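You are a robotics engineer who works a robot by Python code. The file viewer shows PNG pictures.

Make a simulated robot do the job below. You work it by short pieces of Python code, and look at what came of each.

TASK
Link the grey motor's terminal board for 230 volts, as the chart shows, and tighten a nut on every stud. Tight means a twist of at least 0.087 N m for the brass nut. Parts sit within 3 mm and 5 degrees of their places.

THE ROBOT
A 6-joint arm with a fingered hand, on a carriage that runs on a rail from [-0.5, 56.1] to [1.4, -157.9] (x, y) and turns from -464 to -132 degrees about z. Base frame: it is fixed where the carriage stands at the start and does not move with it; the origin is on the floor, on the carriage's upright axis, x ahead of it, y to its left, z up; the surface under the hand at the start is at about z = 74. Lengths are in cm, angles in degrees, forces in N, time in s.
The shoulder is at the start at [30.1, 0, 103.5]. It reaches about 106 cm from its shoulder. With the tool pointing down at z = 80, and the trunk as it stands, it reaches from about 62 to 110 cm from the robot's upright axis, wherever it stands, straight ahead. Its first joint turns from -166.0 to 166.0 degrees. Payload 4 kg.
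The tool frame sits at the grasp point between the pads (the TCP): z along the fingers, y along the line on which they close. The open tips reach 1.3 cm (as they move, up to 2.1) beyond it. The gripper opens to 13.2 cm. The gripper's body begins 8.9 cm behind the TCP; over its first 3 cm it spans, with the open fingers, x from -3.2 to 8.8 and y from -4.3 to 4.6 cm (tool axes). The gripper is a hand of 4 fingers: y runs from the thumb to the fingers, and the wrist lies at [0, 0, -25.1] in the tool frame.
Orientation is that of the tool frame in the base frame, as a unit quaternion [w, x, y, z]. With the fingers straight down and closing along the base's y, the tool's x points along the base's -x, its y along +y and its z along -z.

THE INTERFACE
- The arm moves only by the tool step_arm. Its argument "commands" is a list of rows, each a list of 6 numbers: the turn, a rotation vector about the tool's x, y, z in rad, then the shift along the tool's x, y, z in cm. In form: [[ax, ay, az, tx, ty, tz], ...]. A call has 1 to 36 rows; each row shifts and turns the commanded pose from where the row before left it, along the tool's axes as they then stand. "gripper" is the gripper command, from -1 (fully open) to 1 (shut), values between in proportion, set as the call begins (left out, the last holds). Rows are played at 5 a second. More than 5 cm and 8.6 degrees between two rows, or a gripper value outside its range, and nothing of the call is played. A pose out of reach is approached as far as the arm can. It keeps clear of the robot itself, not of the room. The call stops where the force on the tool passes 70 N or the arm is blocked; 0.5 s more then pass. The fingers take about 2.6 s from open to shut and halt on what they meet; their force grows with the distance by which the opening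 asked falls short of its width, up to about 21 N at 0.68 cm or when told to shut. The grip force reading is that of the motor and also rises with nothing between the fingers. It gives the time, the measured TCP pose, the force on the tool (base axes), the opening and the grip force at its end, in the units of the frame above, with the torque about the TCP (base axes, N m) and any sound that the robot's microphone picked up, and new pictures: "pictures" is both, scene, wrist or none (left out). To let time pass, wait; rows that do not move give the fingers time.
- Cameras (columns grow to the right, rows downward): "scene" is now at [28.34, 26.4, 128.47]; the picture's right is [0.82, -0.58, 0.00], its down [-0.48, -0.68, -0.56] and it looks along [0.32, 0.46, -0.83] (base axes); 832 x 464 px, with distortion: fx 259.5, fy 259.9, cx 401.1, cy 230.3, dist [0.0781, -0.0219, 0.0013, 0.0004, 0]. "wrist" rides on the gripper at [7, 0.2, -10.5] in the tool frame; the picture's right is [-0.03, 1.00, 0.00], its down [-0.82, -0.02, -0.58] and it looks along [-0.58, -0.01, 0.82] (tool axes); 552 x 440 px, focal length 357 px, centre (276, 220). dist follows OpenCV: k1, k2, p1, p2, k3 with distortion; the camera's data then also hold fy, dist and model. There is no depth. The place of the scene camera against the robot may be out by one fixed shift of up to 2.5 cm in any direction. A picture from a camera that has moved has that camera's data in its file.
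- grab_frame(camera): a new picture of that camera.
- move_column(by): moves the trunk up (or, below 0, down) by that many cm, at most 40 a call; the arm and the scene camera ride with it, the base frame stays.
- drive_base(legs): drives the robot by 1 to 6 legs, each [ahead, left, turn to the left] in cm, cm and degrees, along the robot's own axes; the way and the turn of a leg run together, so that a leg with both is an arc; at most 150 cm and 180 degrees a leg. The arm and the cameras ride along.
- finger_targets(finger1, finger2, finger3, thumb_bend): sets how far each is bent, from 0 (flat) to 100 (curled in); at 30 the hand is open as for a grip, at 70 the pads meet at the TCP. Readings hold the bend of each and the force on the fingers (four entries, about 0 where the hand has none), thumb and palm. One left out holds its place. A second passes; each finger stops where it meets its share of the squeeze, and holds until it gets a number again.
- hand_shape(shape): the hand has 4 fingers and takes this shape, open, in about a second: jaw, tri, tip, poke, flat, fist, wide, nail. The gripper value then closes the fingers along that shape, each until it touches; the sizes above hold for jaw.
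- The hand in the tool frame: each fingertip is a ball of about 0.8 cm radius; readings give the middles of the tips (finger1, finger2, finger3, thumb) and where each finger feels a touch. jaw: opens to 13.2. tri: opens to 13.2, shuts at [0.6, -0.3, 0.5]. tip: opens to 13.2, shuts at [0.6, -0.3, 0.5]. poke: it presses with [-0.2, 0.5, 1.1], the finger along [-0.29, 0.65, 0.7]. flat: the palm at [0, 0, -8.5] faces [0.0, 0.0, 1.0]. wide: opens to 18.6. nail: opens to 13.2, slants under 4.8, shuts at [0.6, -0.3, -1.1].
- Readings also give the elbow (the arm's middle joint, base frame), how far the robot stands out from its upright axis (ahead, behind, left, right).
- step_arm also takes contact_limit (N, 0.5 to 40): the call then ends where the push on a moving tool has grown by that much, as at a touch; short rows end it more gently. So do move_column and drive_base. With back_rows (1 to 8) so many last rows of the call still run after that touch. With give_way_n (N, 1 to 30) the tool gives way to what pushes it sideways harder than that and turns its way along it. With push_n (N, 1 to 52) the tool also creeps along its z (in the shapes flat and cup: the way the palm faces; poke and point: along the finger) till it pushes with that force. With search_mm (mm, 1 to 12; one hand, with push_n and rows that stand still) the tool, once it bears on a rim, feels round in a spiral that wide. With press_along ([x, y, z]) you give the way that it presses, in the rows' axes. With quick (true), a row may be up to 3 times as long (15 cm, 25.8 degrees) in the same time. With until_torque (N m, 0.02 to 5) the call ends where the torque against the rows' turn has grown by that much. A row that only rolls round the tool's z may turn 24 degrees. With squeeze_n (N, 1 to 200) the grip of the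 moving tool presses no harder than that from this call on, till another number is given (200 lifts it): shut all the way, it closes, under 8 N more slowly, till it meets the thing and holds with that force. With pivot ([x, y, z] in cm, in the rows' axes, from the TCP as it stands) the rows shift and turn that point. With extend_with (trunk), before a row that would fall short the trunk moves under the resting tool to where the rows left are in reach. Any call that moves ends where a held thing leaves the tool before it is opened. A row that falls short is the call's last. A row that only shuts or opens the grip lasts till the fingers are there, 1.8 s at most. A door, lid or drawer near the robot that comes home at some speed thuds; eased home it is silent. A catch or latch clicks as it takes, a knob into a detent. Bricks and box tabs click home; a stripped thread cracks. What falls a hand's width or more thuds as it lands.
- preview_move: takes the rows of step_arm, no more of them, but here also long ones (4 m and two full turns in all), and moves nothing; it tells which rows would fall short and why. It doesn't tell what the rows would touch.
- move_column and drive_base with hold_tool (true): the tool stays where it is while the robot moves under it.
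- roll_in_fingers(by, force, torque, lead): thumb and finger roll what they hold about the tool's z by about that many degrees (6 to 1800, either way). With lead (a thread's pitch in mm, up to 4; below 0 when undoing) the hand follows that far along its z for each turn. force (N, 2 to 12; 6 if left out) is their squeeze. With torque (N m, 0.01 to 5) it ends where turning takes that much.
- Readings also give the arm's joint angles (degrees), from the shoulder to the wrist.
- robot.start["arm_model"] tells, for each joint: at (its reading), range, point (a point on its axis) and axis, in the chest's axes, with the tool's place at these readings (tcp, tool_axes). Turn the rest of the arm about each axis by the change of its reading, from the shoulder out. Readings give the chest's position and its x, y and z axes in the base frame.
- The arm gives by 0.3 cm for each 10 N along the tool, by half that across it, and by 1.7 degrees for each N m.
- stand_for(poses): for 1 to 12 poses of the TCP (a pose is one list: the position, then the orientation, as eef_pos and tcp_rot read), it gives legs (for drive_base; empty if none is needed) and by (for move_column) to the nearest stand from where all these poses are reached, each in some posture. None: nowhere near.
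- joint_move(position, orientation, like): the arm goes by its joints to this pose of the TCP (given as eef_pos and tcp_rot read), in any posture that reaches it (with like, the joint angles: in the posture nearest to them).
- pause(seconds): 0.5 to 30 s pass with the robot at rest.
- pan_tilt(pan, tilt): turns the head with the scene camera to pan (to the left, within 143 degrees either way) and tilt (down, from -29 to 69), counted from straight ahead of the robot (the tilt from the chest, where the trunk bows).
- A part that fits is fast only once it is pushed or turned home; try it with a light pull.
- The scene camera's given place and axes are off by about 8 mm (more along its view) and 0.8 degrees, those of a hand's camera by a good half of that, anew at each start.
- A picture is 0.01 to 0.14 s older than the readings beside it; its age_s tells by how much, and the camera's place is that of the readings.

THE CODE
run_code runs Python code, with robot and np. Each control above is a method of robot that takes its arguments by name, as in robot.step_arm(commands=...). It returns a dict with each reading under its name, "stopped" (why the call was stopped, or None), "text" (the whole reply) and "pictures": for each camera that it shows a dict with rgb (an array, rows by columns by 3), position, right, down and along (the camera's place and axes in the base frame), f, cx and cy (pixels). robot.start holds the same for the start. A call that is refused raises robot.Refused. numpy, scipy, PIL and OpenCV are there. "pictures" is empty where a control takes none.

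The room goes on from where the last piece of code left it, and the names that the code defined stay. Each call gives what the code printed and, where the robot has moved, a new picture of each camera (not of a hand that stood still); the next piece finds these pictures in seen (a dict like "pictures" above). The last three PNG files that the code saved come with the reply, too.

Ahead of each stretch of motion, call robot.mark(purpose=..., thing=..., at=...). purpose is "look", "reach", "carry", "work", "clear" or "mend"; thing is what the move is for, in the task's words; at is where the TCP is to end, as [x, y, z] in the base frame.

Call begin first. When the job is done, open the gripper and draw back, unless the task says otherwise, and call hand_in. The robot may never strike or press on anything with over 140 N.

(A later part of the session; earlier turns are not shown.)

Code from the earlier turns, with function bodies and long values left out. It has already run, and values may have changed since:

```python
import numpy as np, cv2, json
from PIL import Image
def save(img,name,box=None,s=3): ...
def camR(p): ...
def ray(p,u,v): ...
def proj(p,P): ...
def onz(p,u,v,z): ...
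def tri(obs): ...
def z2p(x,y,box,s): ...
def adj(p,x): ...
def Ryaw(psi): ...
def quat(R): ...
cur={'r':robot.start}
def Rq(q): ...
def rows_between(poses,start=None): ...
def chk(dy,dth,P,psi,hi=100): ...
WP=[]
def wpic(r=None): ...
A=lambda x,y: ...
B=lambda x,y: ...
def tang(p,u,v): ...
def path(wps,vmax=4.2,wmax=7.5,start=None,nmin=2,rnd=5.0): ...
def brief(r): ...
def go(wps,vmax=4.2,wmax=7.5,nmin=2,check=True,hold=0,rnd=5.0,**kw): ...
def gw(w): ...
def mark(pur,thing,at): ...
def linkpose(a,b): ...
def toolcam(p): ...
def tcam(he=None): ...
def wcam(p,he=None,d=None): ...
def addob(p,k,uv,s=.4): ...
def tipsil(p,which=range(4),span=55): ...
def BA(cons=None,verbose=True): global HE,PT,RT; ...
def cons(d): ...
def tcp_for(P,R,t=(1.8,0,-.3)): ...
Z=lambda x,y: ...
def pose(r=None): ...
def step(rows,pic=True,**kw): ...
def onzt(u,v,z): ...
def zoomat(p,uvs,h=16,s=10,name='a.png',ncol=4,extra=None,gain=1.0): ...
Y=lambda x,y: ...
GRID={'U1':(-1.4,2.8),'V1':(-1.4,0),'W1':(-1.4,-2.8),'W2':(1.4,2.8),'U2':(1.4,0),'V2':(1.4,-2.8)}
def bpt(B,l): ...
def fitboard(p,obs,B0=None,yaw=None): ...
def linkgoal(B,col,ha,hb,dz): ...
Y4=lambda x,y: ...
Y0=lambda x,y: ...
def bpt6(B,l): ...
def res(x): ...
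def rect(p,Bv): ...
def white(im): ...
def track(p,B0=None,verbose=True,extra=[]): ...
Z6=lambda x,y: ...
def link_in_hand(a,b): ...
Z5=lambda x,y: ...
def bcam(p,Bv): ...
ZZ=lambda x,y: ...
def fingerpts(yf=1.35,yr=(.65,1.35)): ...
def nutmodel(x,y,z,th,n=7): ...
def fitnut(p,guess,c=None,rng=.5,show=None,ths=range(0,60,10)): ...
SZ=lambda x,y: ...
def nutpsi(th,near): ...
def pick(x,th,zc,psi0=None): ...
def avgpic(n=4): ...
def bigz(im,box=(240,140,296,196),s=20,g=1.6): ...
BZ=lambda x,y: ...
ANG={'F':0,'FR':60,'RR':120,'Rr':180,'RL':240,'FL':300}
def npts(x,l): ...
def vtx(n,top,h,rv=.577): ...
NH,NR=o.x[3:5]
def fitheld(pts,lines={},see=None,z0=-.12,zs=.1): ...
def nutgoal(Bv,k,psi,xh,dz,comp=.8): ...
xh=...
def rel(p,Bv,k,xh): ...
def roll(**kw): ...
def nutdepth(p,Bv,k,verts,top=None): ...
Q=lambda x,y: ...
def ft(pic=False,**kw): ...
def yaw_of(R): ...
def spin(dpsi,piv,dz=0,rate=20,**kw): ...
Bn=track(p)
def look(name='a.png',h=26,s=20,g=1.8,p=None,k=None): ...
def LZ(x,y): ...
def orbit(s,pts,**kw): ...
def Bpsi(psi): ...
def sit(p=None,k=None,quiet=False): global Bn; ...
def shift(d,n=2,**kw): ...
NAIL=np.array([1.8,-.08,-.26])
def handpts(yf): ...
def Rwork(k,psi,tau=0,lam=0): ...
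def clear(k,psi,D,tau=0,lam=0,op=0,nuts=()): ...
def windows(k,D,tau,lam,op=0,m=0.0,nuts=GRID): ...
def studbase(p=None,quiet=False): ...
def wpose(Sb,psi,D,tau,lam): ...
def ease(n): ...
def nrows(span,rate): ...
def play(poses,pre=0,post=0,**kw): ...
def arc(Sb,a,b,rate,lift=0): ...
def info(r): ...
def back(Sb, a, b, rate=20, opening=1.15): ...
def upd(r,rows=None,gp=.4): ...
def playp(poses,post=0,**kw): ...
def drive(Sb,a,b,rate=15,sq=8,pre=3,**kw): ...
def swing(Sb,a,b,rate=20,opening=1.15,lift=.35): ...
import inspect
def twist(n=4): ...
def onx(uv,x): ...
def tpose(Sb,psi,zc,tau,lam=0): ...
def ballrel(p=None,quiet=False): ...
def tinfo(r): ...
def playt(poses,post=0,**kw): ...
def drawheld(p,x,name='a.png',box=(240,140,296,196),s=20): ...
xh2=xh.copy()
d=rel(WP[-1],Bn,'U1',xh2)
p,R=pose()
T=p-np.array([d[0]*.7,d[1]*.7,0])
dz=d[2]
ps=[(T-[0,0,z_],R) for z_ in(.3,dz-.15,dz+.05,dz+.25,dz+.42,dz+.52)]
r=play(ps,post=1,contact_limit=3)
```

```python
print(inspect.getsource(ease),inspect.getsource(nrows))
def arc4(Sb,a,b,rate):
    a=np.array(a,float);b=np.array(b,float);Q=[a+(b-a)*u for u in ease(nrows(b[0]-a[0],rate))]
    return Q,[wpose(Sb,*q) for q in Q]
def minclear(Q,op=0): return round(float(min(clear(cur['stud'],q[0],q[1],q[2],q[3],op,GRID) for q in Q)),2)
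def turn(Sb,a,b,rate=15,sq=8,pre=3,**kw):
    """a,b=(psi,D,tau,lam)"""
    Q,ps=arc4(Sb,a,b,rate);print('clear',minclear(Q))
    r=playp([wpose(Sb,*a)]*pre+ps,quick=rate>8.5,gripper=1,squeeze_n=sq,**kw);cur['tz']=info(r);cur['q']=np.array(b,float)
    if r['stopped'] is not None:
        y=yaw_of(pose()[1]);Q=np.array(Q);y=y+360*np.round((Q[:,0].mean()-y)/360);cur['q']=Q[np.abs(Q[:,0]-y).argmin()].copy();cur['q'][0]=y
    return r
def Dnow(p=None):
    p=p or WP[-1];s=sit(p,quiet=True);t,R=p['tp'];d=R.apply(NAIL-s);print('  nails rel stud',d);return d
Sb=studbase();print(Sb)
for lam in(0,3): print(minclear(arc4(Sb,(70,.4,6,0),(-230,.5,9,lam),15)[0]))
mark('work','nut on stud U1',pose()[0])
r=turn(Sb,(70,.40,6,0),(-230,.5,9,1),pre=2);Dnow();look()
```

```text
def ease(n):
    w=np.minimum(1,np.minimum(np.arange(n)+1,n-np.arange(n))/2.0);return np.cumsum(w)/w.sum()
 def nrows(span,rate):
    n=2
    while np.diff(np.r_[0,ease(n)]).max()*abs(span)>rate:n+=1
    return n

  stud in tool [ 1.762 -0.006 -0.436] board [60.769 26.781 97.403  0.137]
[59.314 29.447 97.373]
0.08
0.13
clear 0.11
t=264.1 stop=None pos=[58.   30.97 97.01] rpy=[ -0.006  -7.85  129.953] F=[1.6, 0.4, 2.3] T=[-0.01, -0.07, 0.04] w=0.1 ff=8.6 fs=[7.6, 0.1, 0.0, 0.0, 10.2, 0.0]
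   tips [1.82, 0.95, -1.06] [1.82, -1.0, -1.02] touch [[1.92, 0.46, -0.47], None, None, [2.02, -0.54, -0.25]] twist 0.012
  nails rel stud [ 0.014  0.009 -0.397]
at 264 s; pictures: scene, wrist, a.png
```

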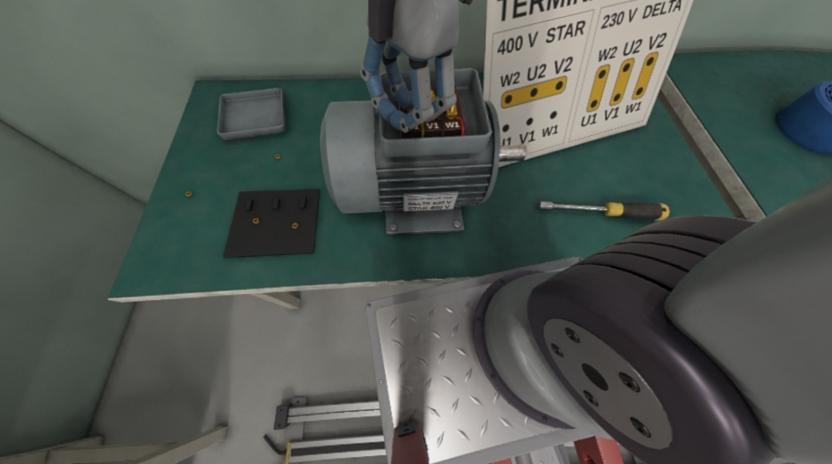

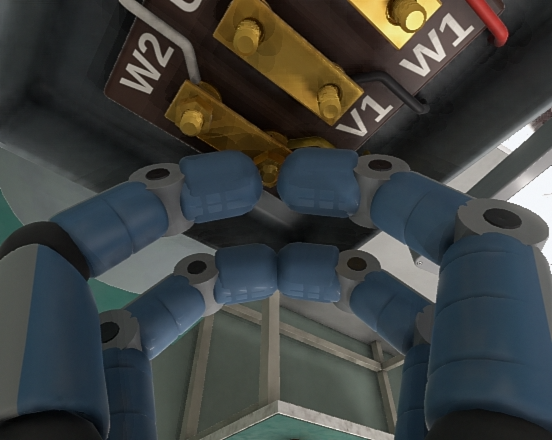

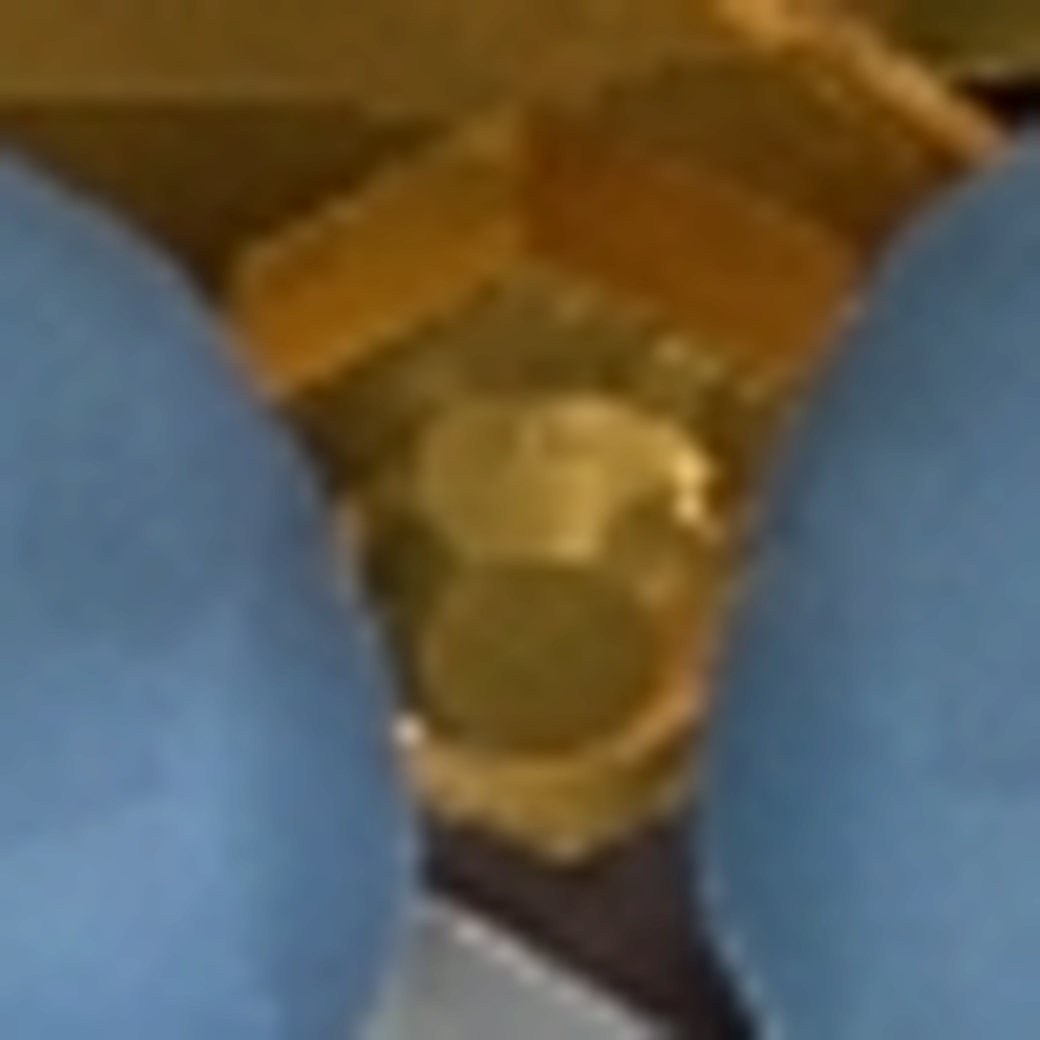

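```python
nutdepth(WP[-1],Bn,'U1',[LZ(525,258),LZ(565,860)],LZ(540,660))
def reset(Sb,a,b,rate=20,opening=1.15,lift=.35):
    """a,b=(psi,D,tau,lam): open, rise, swing back, come down"""
    a=np.array(a,float);b=np.array(b,float);n=max(4,nrows(b[0]-a[0],rate));Q=[a,a-[0,lift*.6,0,0]]
    for i,u in enumerate(ease(n)):
        q=a+(b-a)*u;q[1]-=lift*min(1,(n-1-i)/2.0);Q.append(q)
    print('open clear: start',minclear(Q[:1],1),'way',minclear(Q[2:-2],1),'end',minclear(Q[-1:],1))
    return play([wpose(Sb,*q) for q in Q],pre=1,quick=True,gripper=gw(opening))
for D,lam in[(.55,2),(.65,5),(.75,8),(.85,9.5)]:
    print(D,lam,'closed',windows('U1',D,9,lam,0),'open',windows('U1',D,9,lam,1))
```

```text
nut top z -0.244 flat normal 40.1 rms 0.09 off [-0.01   0.944]
0.55 2 closed [(96, -234)] open [(-192, -234), (-104, -176), (-4, -86), (86, 14)]
0.65 5 closed [(96, -234)] open [(-192, -234), (-102, -176), (-4, -86), (86, 12)]
0.75 8 closed [(96, -234)] open [(-192, -234), (-102, -176), (-2, -88), (86, 12)]
0.85 9.5 closed [(96, -234)] open [(-194, -234), (-106, -174), (-4, -86), (84, 16)]
at 264 s; pictures: none, as the robot has not moved
```

```python
def cycle(Sb,a,b,**kw):
    r=reset(Sb,cur['q'],a);print('   touch',r['touch']);Dnow()
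    r=turn(Sb,a,b,**kw);Dnow()
    return r['stopped'] is None and abs(cur['tz'])<.08 and np.linalg.norm(r['wrist_force'])<9 and r['finger_force']>3
for a,b in[((70,.55,9,2.5),(-230,.63,9,5)),((70,.66,9,6),(-230,.74,9,8))]:
    if not cycle(Sb,a,b):break
look()
```

```text
open clear: start 0.71 way 0.3 end 0.42
t=269.4 stop=None pos=[59.97 31.27 96.91] rpy=[-2.328 -8.05  70.571] F=[1.0, 0.2, 0.5] T=[-0.01, -0.01, 0.01] w=1.04 ff=0.0 fs=[0.1, 0.0, 0.0, 0.0, 0.0, 0.0]
Traceback (most recent call last):
  File "code118", line 6, in <module>
    if not cycle(Sb,a,b):break
           ~~~~~^^^^^^^^
  File "code118", line 2, in cycle
    r=reset(Sb,cur['q'],a);print('   touch',r['touch']);Dnow()
                                            ~^^^^^^^^^
KeyError: 'touch'
at 269 s; pictures: scene, wrist
```

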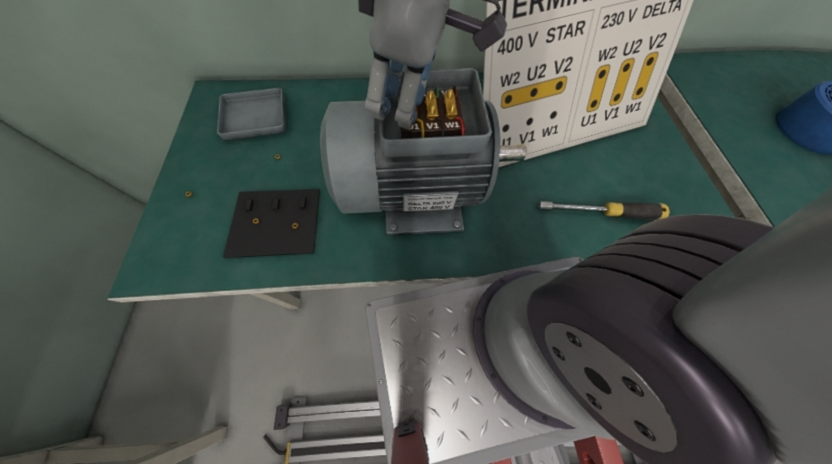

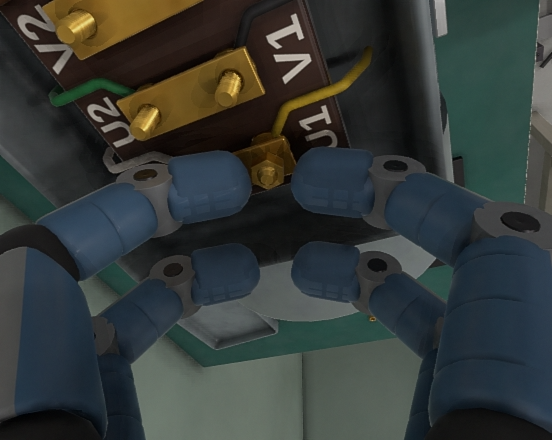

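```python
def okay(r): return r['stopped'] is None and abs(cur['tz'])<.08 and np.linalg.norm(r['wrist_force'])<9 and r['finger_force']>3
def cycle(Sb,a,b,**kw):
    r=reset(Sb,cur['q'],a);Dnow();cur['Wopen']=WP[-1]
    if r.get('touch'):print('   touch',r['touch'])
    r=turn(Sb,a,b,**kw);Dnow();return okay(r)
Dnow()
r=turn(Sb,(70,.55,9,2.5),(-230,.63,9,5));Dnow()
if okay(r): cycle(Sb,(70,.66,9,6),(-230,.74,9,8))
look()
```

```text
nails rel stud [-0.028 -0.003 -0.485]
clear 0.09
t=275.6 stop=None pos=[58.09 30.8  96.81] rpy=[ -0.507  -3.781 129.81 ] F=[0.7, -3.0, 3.8] T=[-0.01, -0.08, 0.01] w=0.17 ff=8.1 fs=[8.9, 0.1, 0.1, 0.1, 9.1, 0.0]
   tips [1.76, 1.01, -1.0] [1.8, -1.11, -0.96] touch [[1.83, 0.29, -0.26], None, None, [1.98, -0.65, -0.27]] twist 0.039
  nails rel stud [ 0.012 -0.014 -0.455]
open clear: start 0.69 way 0.3 end 0.43
t=281.3 stop=None pos=[59.9  31.22 96.69] rpy=[-5.665 -6.395 70.724] F=[0.2, 0.1, -0.4] T=[0.02, 0.03, 0.03] w=1.12 ff=0.1 fs=[0.0, 0.0, 0.0, 0.0, 0.1, 0.0]
  nails rel stud [-0.057  0.04  -0.56 ]
clear 0.1
t=287.5 stop=None pos=[57.78 30.77 96.78] rpy=[ -0.854  -1.154 130.21 ] F=[2.6, 0.0, 0.4] T=[0.01, 0.04, 0.07] w=0.04 ff=7.6 fs=[6.7, 0.0, 0.1, 0.0, 9.3, 0.0]
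   tips [1.84, 0.92, -1.01] [1.85, -1.17, -1.03] touch [[2.05, 0.44, -0.3], None, None, [1.98, -0.61, -0.22]] twist 0.033
  nails rel stud [-0.05   0.001 -0.497]
at 287 s; pictures: scene, wrist, a.png
```

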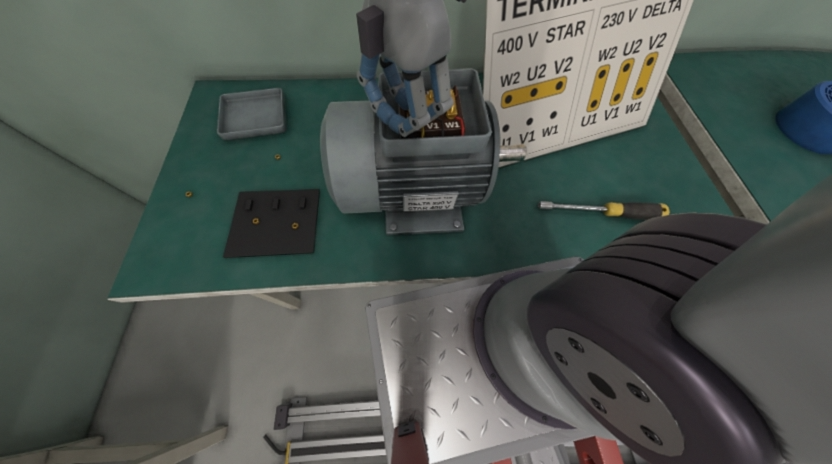

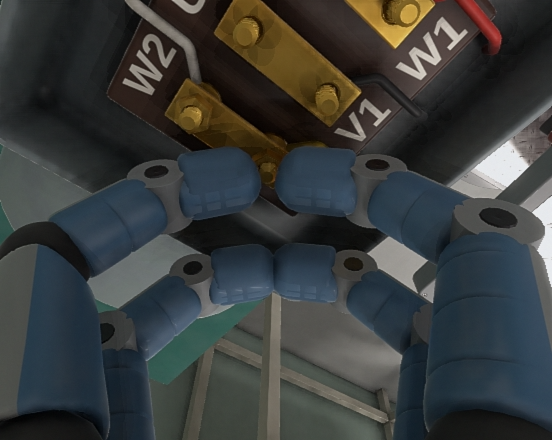

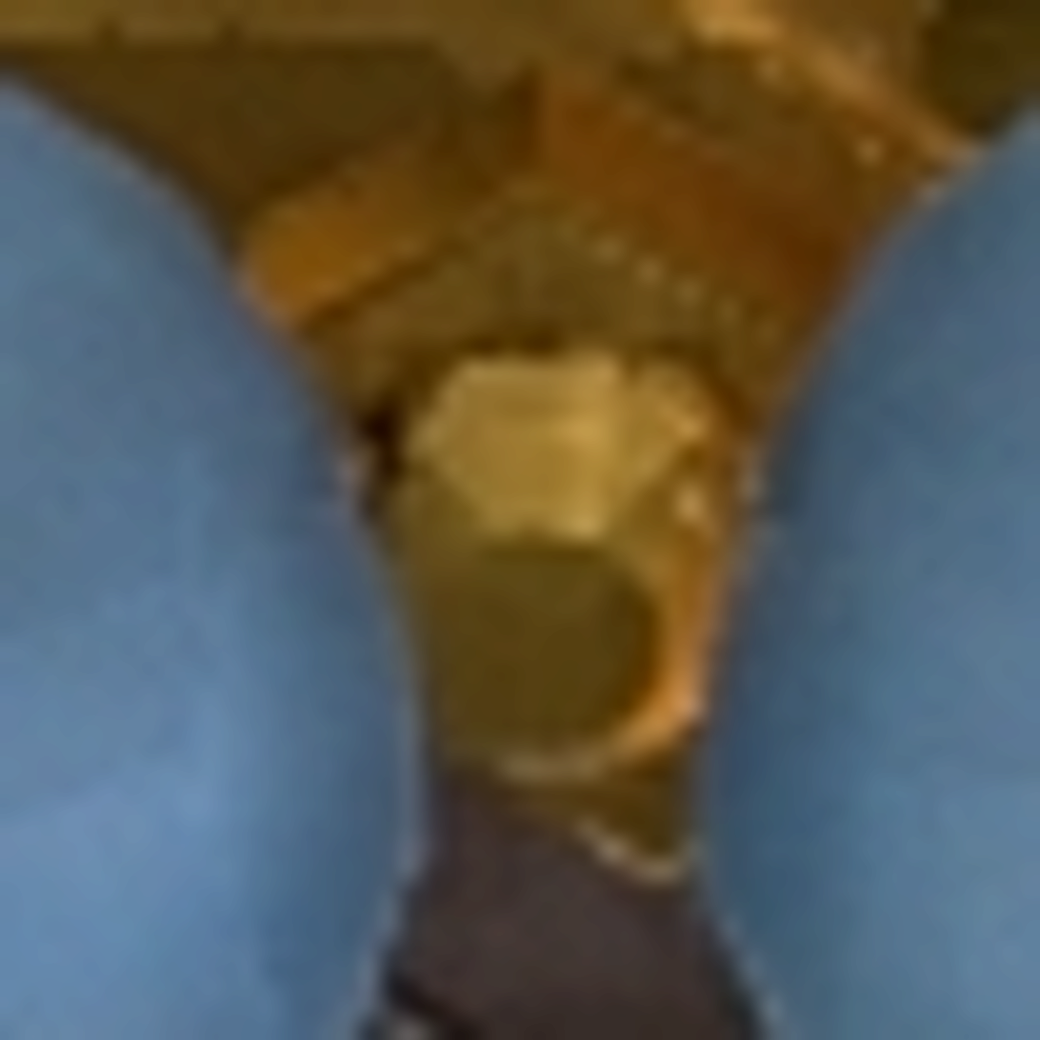

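```python
nutdepth(WP[-1],Bn,'U1',[LZ(535,197)],LZ(540,650))
print(pose()[0],pose(cur['r'])[0],pose(cur['r'])[0]-pose()[0])
for w in WP[-6:]:
    t,R=w['tp'];print(t,{k:v for k,v in w.items() if k in('position',)},t+R.apply([7,.2,-10.5]))
print(WP[-1].keys())
```

```text
nut top z -0.384 flat normal 39.2 rms 0.0 off [0.068 1.141]
[58.004 30.886 96.407] [57.78 30.77 96.78] [-0.224 -0.116  0.373]
[59.964 31.268 97.111] {'position': array([ 57.35,  23.69, 106.83])} [ 57.328  23.794 106.933]
[57.994 30.895 96.885] {'position': array([ 63.09,  24.36, 106.47])} [ 63.226  24.327 106.308]
[59.907 31.314 96.83 ] {'position': array([ 56.47,  23.66, 106.42])} [ 56.504  23.631 106.247]
[57.997 30.892 96.619] {'position': array([ 62.51,  24.7 , 106.81])} [ 62.749  24.804 106.6  ]
[59.908 31.313 96.665] {'position': array([ 55.79,  24.07, 106.33])} [ 56.095  24.04  106.249]
[58.004 30.886 96.407] {'position': array([ 62.19,  25.13, 107.06])} [ 62.379  25.174 106.776]
dict_keys(['position', 'right', 'down', 'along', 'f', 'cx', 'cy', 'age_s', 'rgb', 'tcp', 'q', 'tips', 'tp'])
at 287 s; pictures: none, as the robot has not moved
```

```python
r=robot.pause(seconds=.5);print(r['eef_pos'],r['mean force'],r['finger forces'],r['touch'],r['joint angles'])
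```

```text
[57.79, 30.77, 96.78] [1.08, 0.32, -0.06] [7.4, 0.1, 0.0, 0.0, 8.6, 0.0] [[2.08, 0.46, -0.31], None, None, [2.05, -0.6, -0.32]] [-19.4, -0.7, 0.0, 136.4, 1.8, 43.8, 167.9]
at 288 s; pictures: scene, wrist
```

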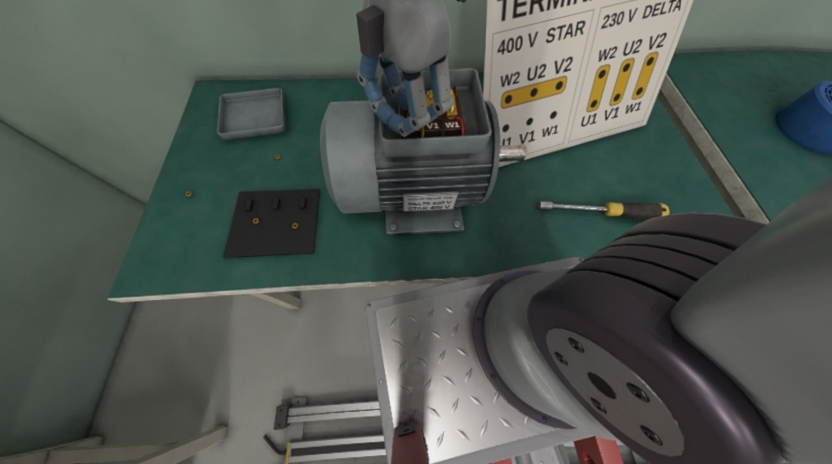

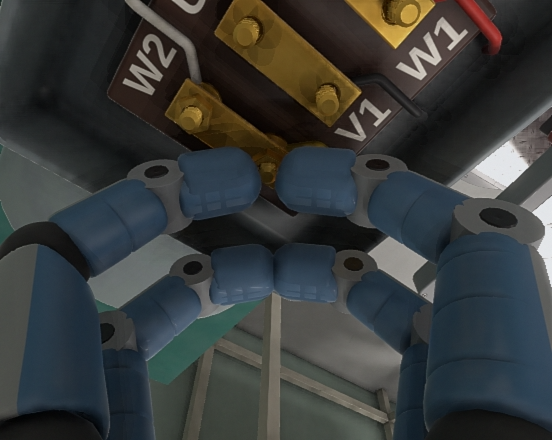

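```python
def cycle(a,b,**kw):
    r=reset(Sb,cur['q'],a);d=Dnow();cur['Wopen']=WP[-1];cur['Bopen']=Bn.copy()
    if r.get('touch'):print('   touch',r['touch'])
    else:
        dm=pose(r)[0]-pose()[0];ez=.7*(d[2]+a[1])+.3*dm[2]
        Sb[:2]-=np.clip(.4*d[:2],-.1,.1);Sb[2]-=np.clip(.8*ez,-.3,.3);print('   Sb',Sb,'dm',dm)
    r=turn(Sb,a,b,**kw);Dnow();print('   dm',pose(r)[0]-pose()[0]);return okay(r)
cycle((70,.76,9,8.5),(-230,.85,9,9.5))
look()
```

```text
open clear: start 0.66 way 0.29 end 0.42
t=293.2 stop=None pos=[59.97 31.29 96.67] rpy=[-7.793 -5.588 71.015] F=[0.1, -0.1, 0.1] T=[-0.01, 0.0, 0.01] w=1.24 ff=0.1 fs=[0.0, 0.0, 0.0, 0.1, 0.1, 0.1]
  nails rel stud [-0.077 -0.01  -0.558]
   Sb [59.345 29.451 97.225] dm [ 0.06  -0.021  0.144]
clear 0.07
t=298.6 stop=None pos=[58.11 30.79 96.52] rpy=[ -0.706   0.428 129.839] F=[1.2, -2.9, -0.3] T=[0.01, -0.01, 0.01] w=0.24 ff=7.7 fs=[7.5, 0.0, 0.0, 0.0, 7.4, 0.0]
   tips [1.82, 0.93, -1.09] [1.74, -1.05, -1.11] touch [[1.75, 0.37, -0.3], None, None, [1.96, -0.63, -0.35]] twist 0.031
  nails rel stud [-0.027 -0.045 -0.661]
   dm [ 0.071 -0.095  0.422]
at 299 s; pictures: scene, wrist, a.png
```

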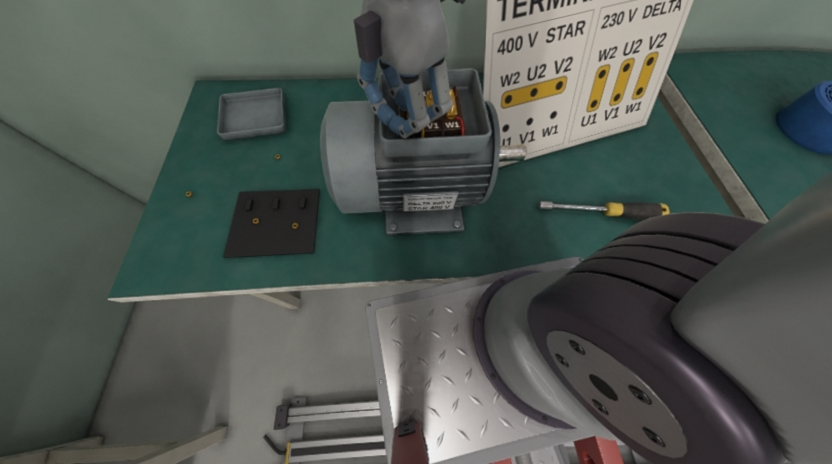

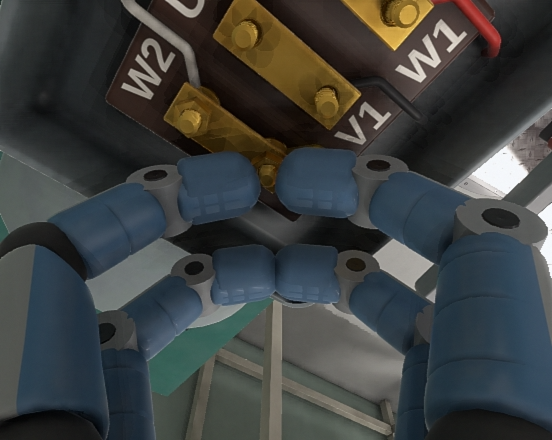

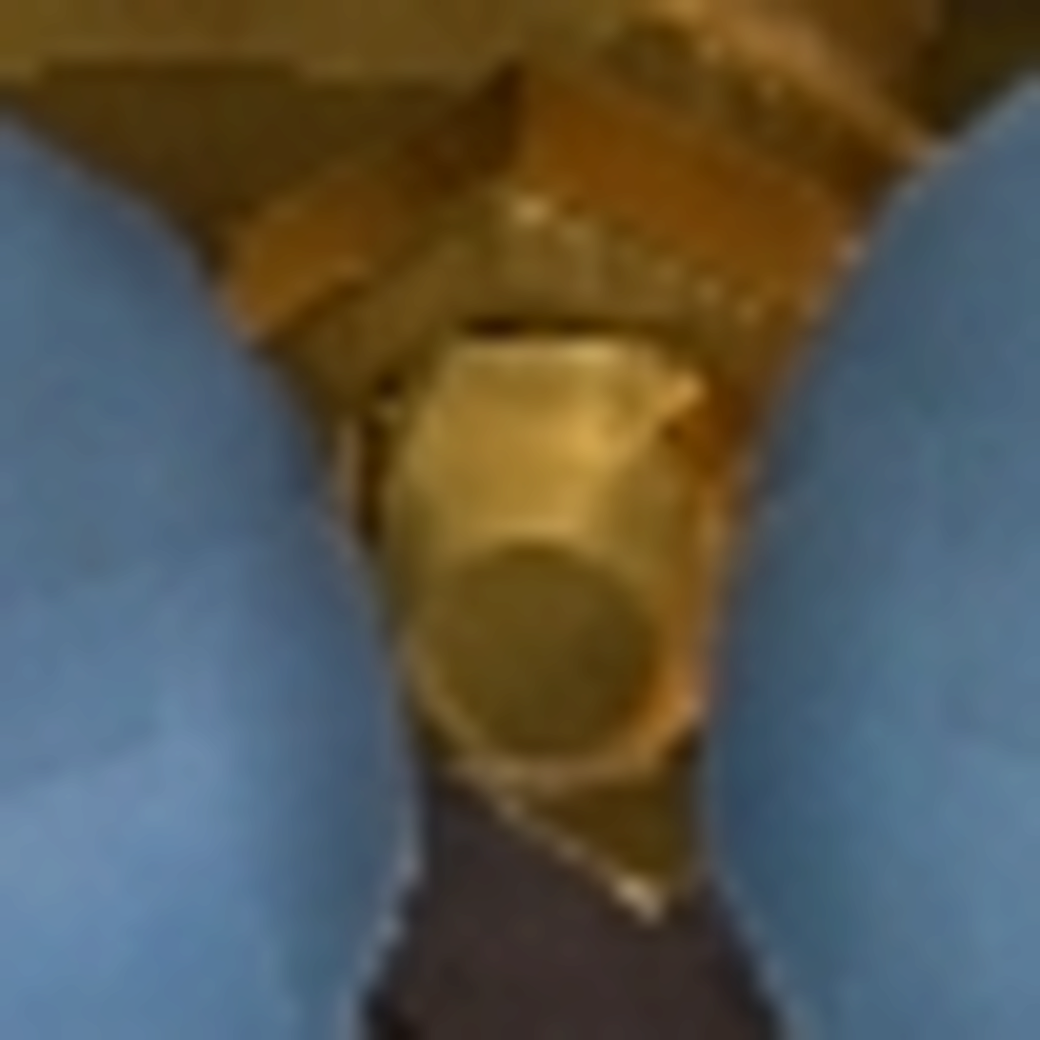

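```python
nutdepth(WP[-1],Bn,'U1',[LZ(522,192)],LZ(535,655))
cycle((70,.83,9,9.5),(-230,.98,9,9.5),until_torque=.09)
print(cur['q']);look()
```

```text
nut top z -0.412 flat normal 40.2 rms 0.0 off [0.417 0.827]
open clear: start 0.48 way 0.24 end 0.4
t=304.0 stop=None pos=[59.88 31.34 96.45] rpy=[-8.765 -5.174 71.031] F=[0.6, 0.1, 0.4] T=[0.02, 0.01, -0.01] w=1.06 ff=0.1 fs=[0.1, 0.0, 0.0, 0.0, 0.0, 0.0]
  nails rel stud [-0.071  0.013 -0.747]
   Sb [59.373 29.446 97.141] dm [-0.062  0.026  0.158]
clear -0.03
t=310.5 stop=None pos=[57.94 30.92 96.34] rpy=[ -0.962   0.436 129.942] F=[-2.2, 2.2, 5.9] T=[-0.12, -0.1, 0.02] w=0.3 ff=8.4 fs=[10.1, 0.0, 0.0, 0.0, 11.6, 0.0]
   tips [1.83, 1.04, -1.04] [1.88, -1.18, -0.96] touch [[2.13, 0.47, -0.29], None, None, [1.85, -0.73, -0.52]] twist 0.023
  nails rel stud [-0.064  0.021 -0.802]
   dm [-0.127  0.04   0.456]
[-230.      0.98    9.      9.5 ]
at 311 s; pictures: scene, wrist, a.png
```

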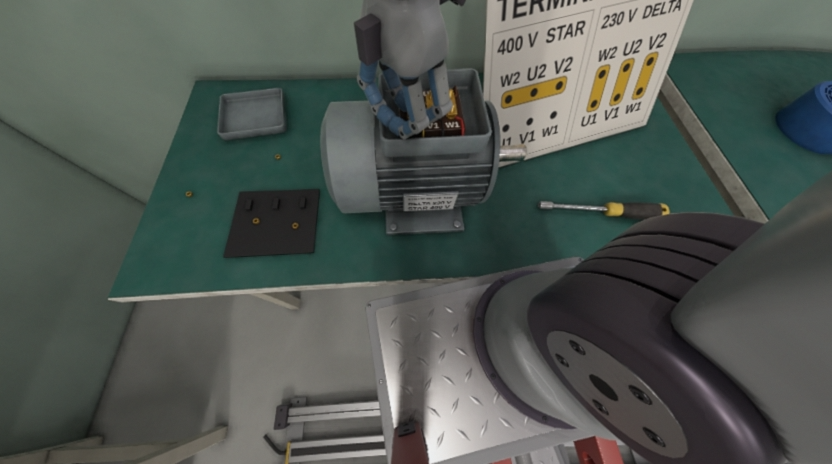

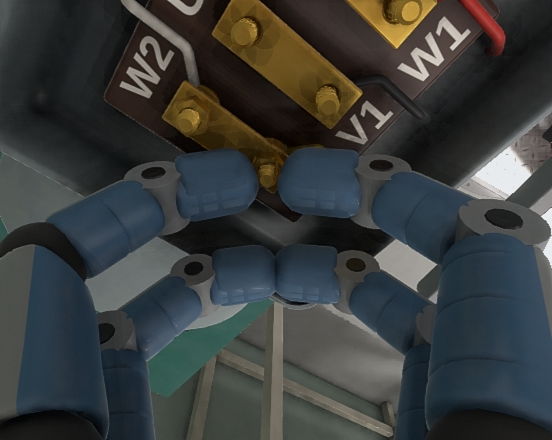

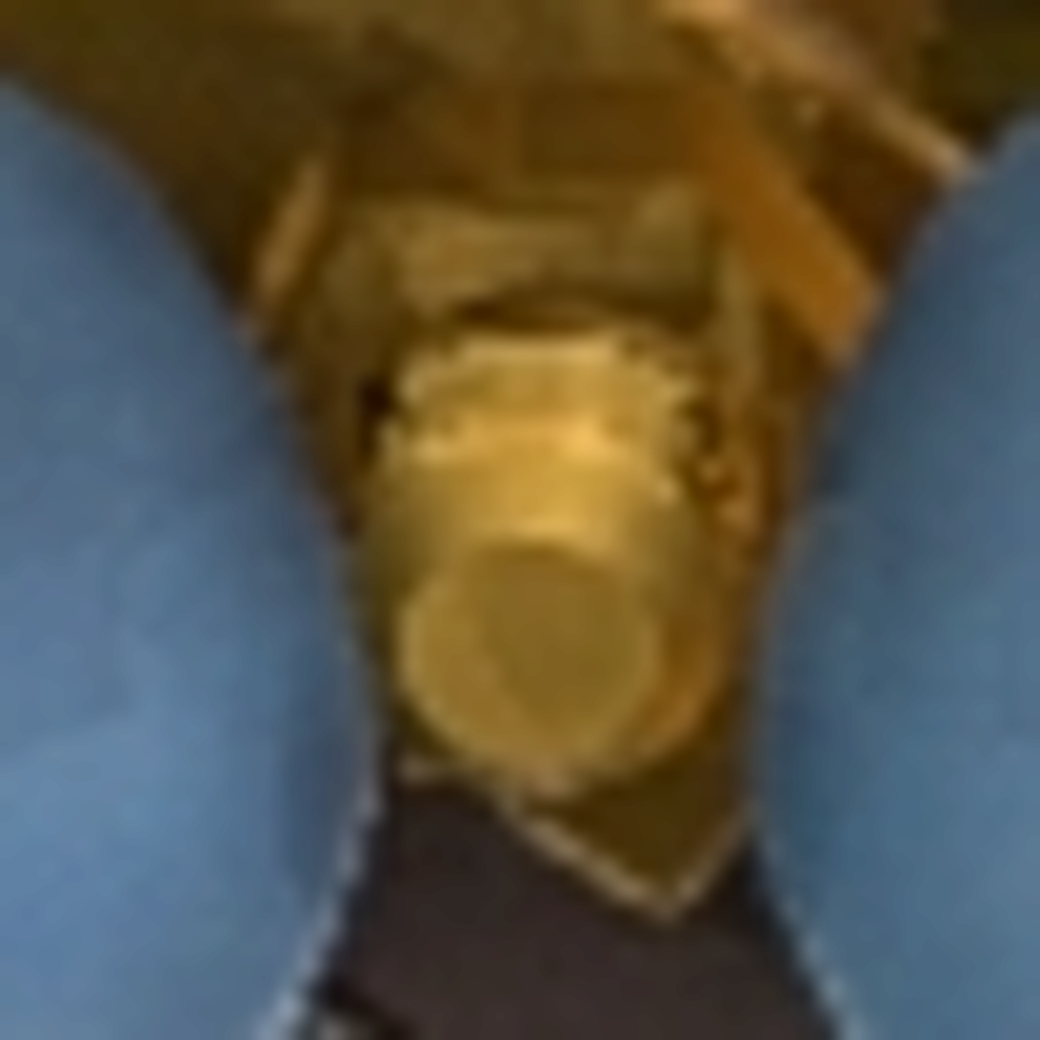

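```python
xn=nutdepth(WP[-1],Bn,'U1',[LZ(335,205),LZ(715,185)],LZ(532,660))
a=(-198,.88,9,9.5)
r=reset(Sb,cur['q'],a,rate=12,lift=.15);d=Dnow();print(r.get('touch'));look('b.png')
r=play([wpose(Sb,*a)]*8,gripper=1,squeeze_n=200);info(r);Dnow();look()
```

```text
nut top z -0.567 flat normal 10.6 rms 0.09 off [0.094 1.077]
open clear: start 0.37 way 0.52 end 0.11
t=314.1 stop=None pos=[57.52 29.86 96.13] rpy=[  4.124  -0.388 161.91 ] F=[-0.1, 0.3, 0.5] T=[0.03, 0.01, 0.0] w=1.15 ff=0.2 fs=[0.0, 0.1, 0.8, 0.1, 0.0, 0.1]
  nails rel stud [ 0.099  0.026 -0.897]
[None, None, [-1.79, -3.47, -0.86], None]
t=316.1 stop=None pos=[57.53 29.98 96.31] rpy=[  4.219  -0.257 161.914] F=[0.0, 0.8, 2.3] T=[0.01, -0.02, -0.01] w=0.22 ff=5.7 fs=[5.5, 0.1, 0.0, 0.0, 5.0, 0.0]
   tips [1.84, 1.03, -0.98] [1.91, -1.11, -1.06] touch [[1.81, 0.48, -0.46], None, None, [1.98, -0.61, -0.48]] twist -0.025
  nails rel stud [ 0.057 -0.007 -0.805]
at 316 s; pictures: scene, wrist, b.png, a.png
```

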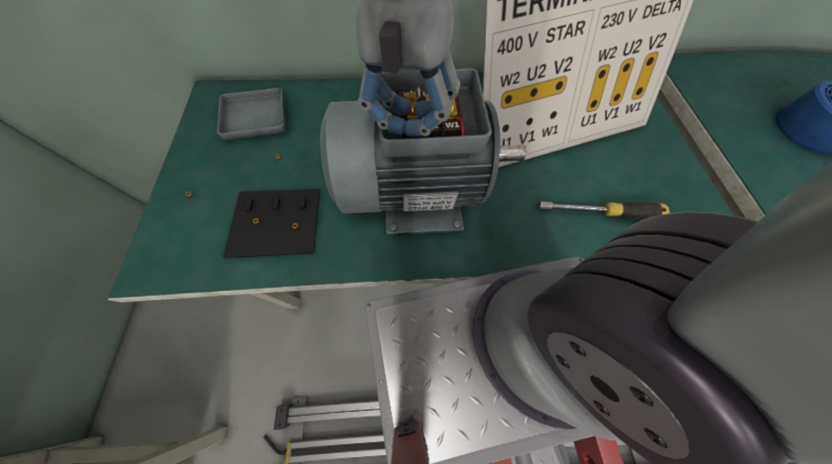

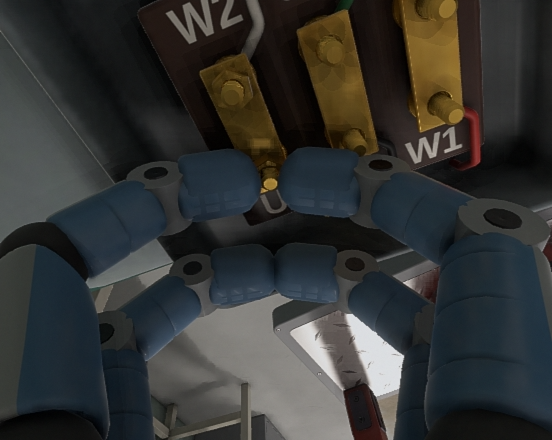

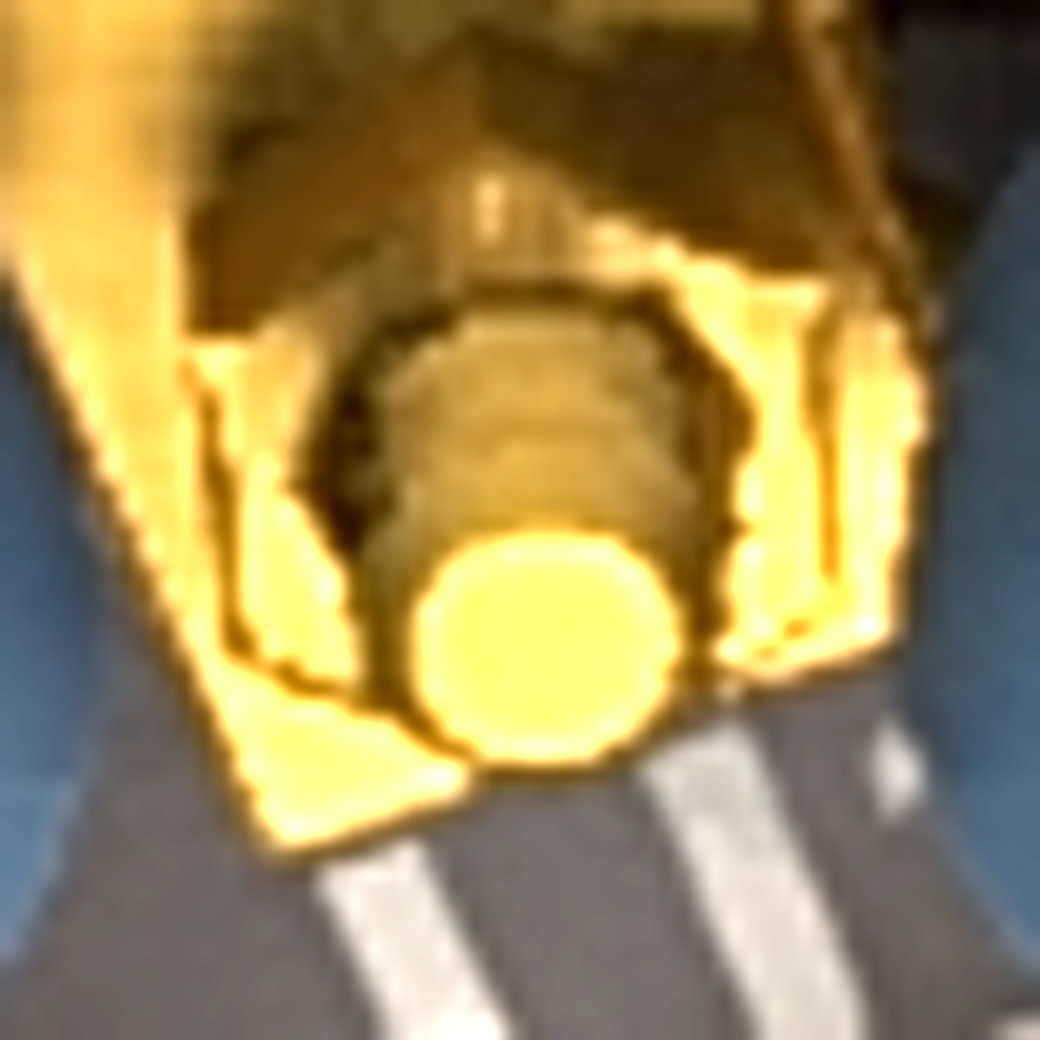

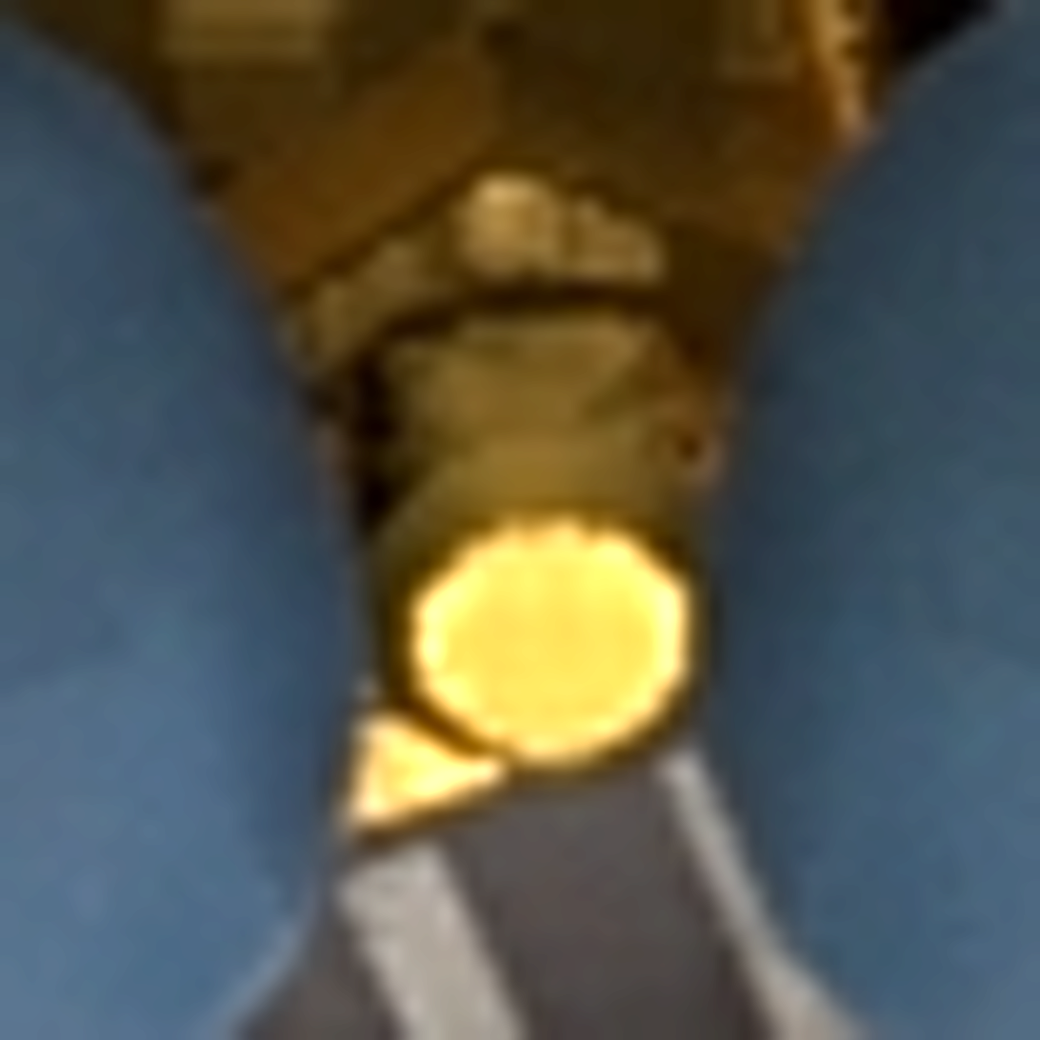

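```python
for i in range(3):
    r=robot.pause(seconds=.7);print(r['clock'],r['finger_force'],r['finger forces'],r['mean force'],r['grip_width'])
    if r['finger_force']>19:break
```

```text
316.8 5.0 [5.5, 0.0, 0.0, 0.0, 5.2, 0.0] [0.12, -0.09, 1.84] 0.22
317.4 4.9 [5.6, 0.1, 0.1, 0.1, 5.1, 0.0] [0.04, -0.05, 1.99] 0.22
318.1 4.8 [5.5, 0.0, 0.1, 0.0, 5.0, 0.1] [-0.01, -0.19, 1.86] 0.22
at 318 s; pictures: scene, wrist
```

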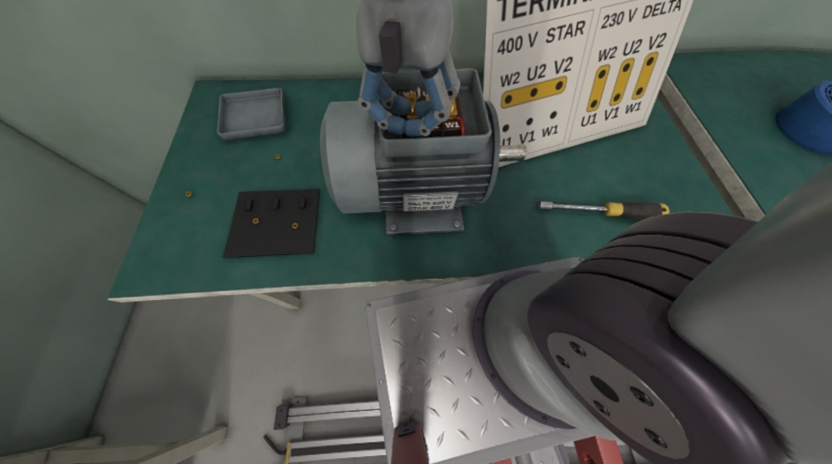

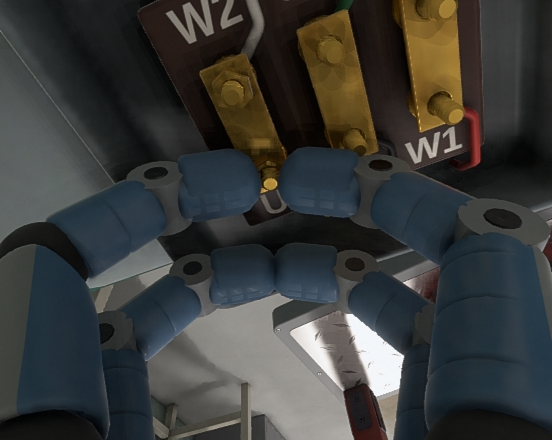

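```python
r=playp([wpose(Sb,p_,.92,9,9.5) for p_ in (-200,-202,-203,-203.5,-204,-204.5,-205,-205.5,-206,-206.5,-207,-207.5,-208)],post=2);info(r);Dnow();look()
```

```text
t=321.2 stop=None pos=[57.59 30.18 96.34] rpy=[  2.891   0.249 151.989] F=[1.5, 1.2, 4.0] T=[0.0, -0.05, 0.06] w=0.13 ff=21.3 fs=[19.6, 0.0, 0.0, 0.0, 19.3, 0.0]
   tips [1.84, 1.03, -0.98] [1.81, -1.15, -1.12] touch [[1.71, 0.46, -0.33], None, None, [2.1, -0.65, -0.48]] twist 0.026
  nails rel stud [ 0.045 -0.011 -0.785]
at 321 s; pictures: scene, wrist, a.png
```

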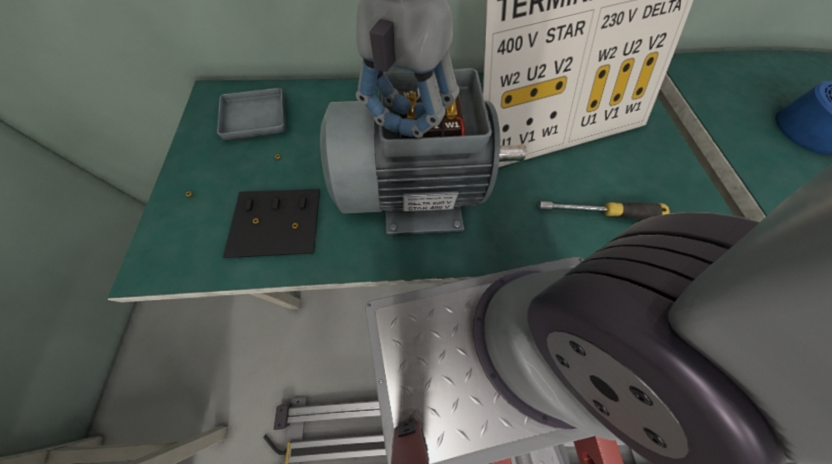

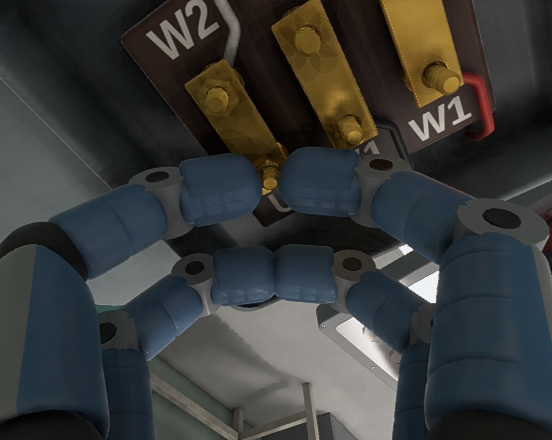

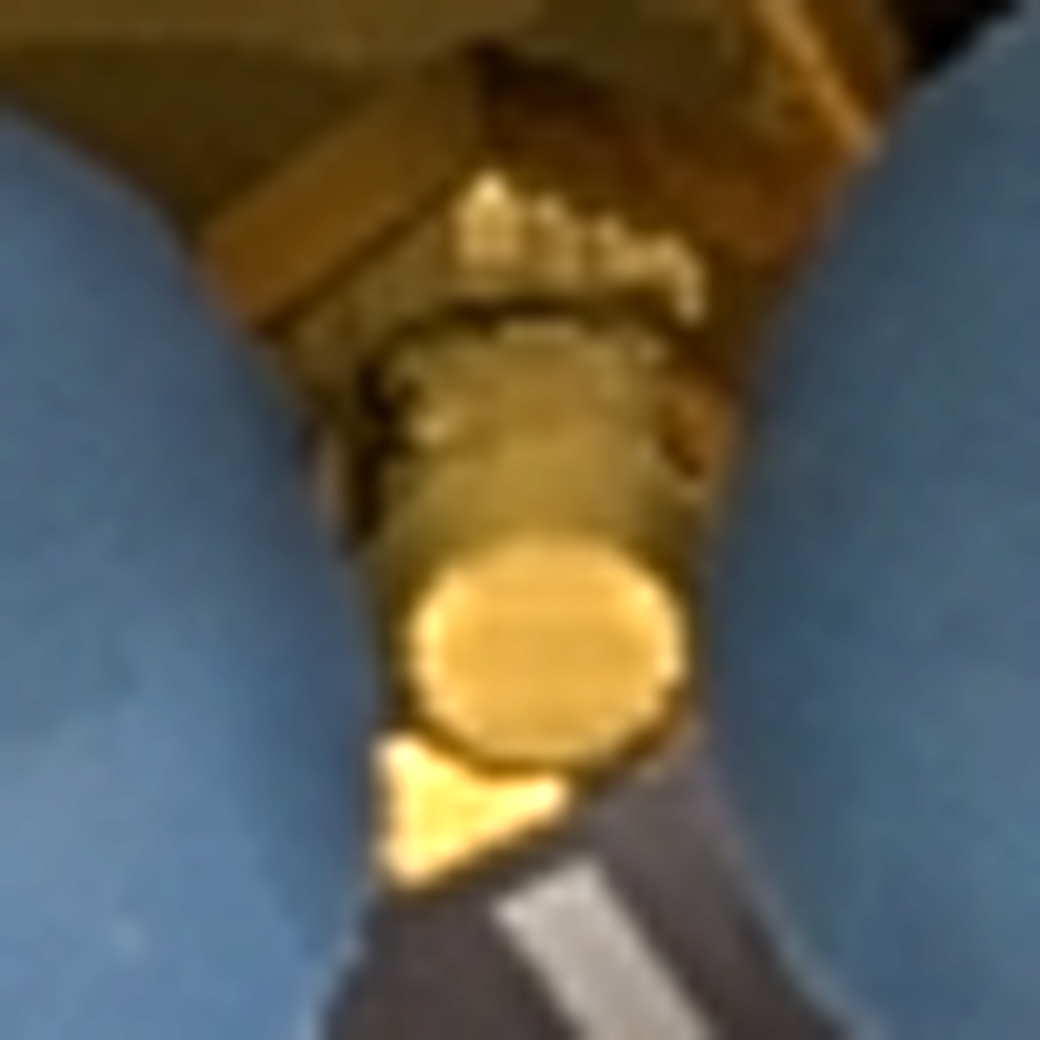

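```python
r=playp([wpose(Sb,p_,.92,9,9.5) for p_ in np.arange(-210.5,-234,-2.5)],post=2,until_torque=.17);info(r);Dnow();look();twist(3)
```

```text
t=324.5 stop=None pos=[58.11 30.84 96.33] rpy=[ -1.382   0.217 127.893] F=[-1.5, 1.1, 6.3] T=[-0.14, -0.04, 0.05] w=0.03 ff=20.5 fs=[21.4, 0.0, 0.1, 0.0, 20.3, 0.0]
   tips [1.84, 1.03, -0.98] [1.85, -1.01, -0.98] touch [[1.73, 0.42, -0.37], None, None, [2.09, -0.57, -0.51]] twist 0.059
  nails rel stud [ 0.031 -0.004 -0.773]
twist [0.068 0.057 0.071] mean 0.065 F [-2.    0.71  6.11] [21.1, 0.0, 0.0, 0.0, 20.1, 0.0] [[1.7, 0.51, -0.34], None, None, [2.09, -0.62, -0.37]]
at 326 s; pictures: scene, wrist, a.png
```

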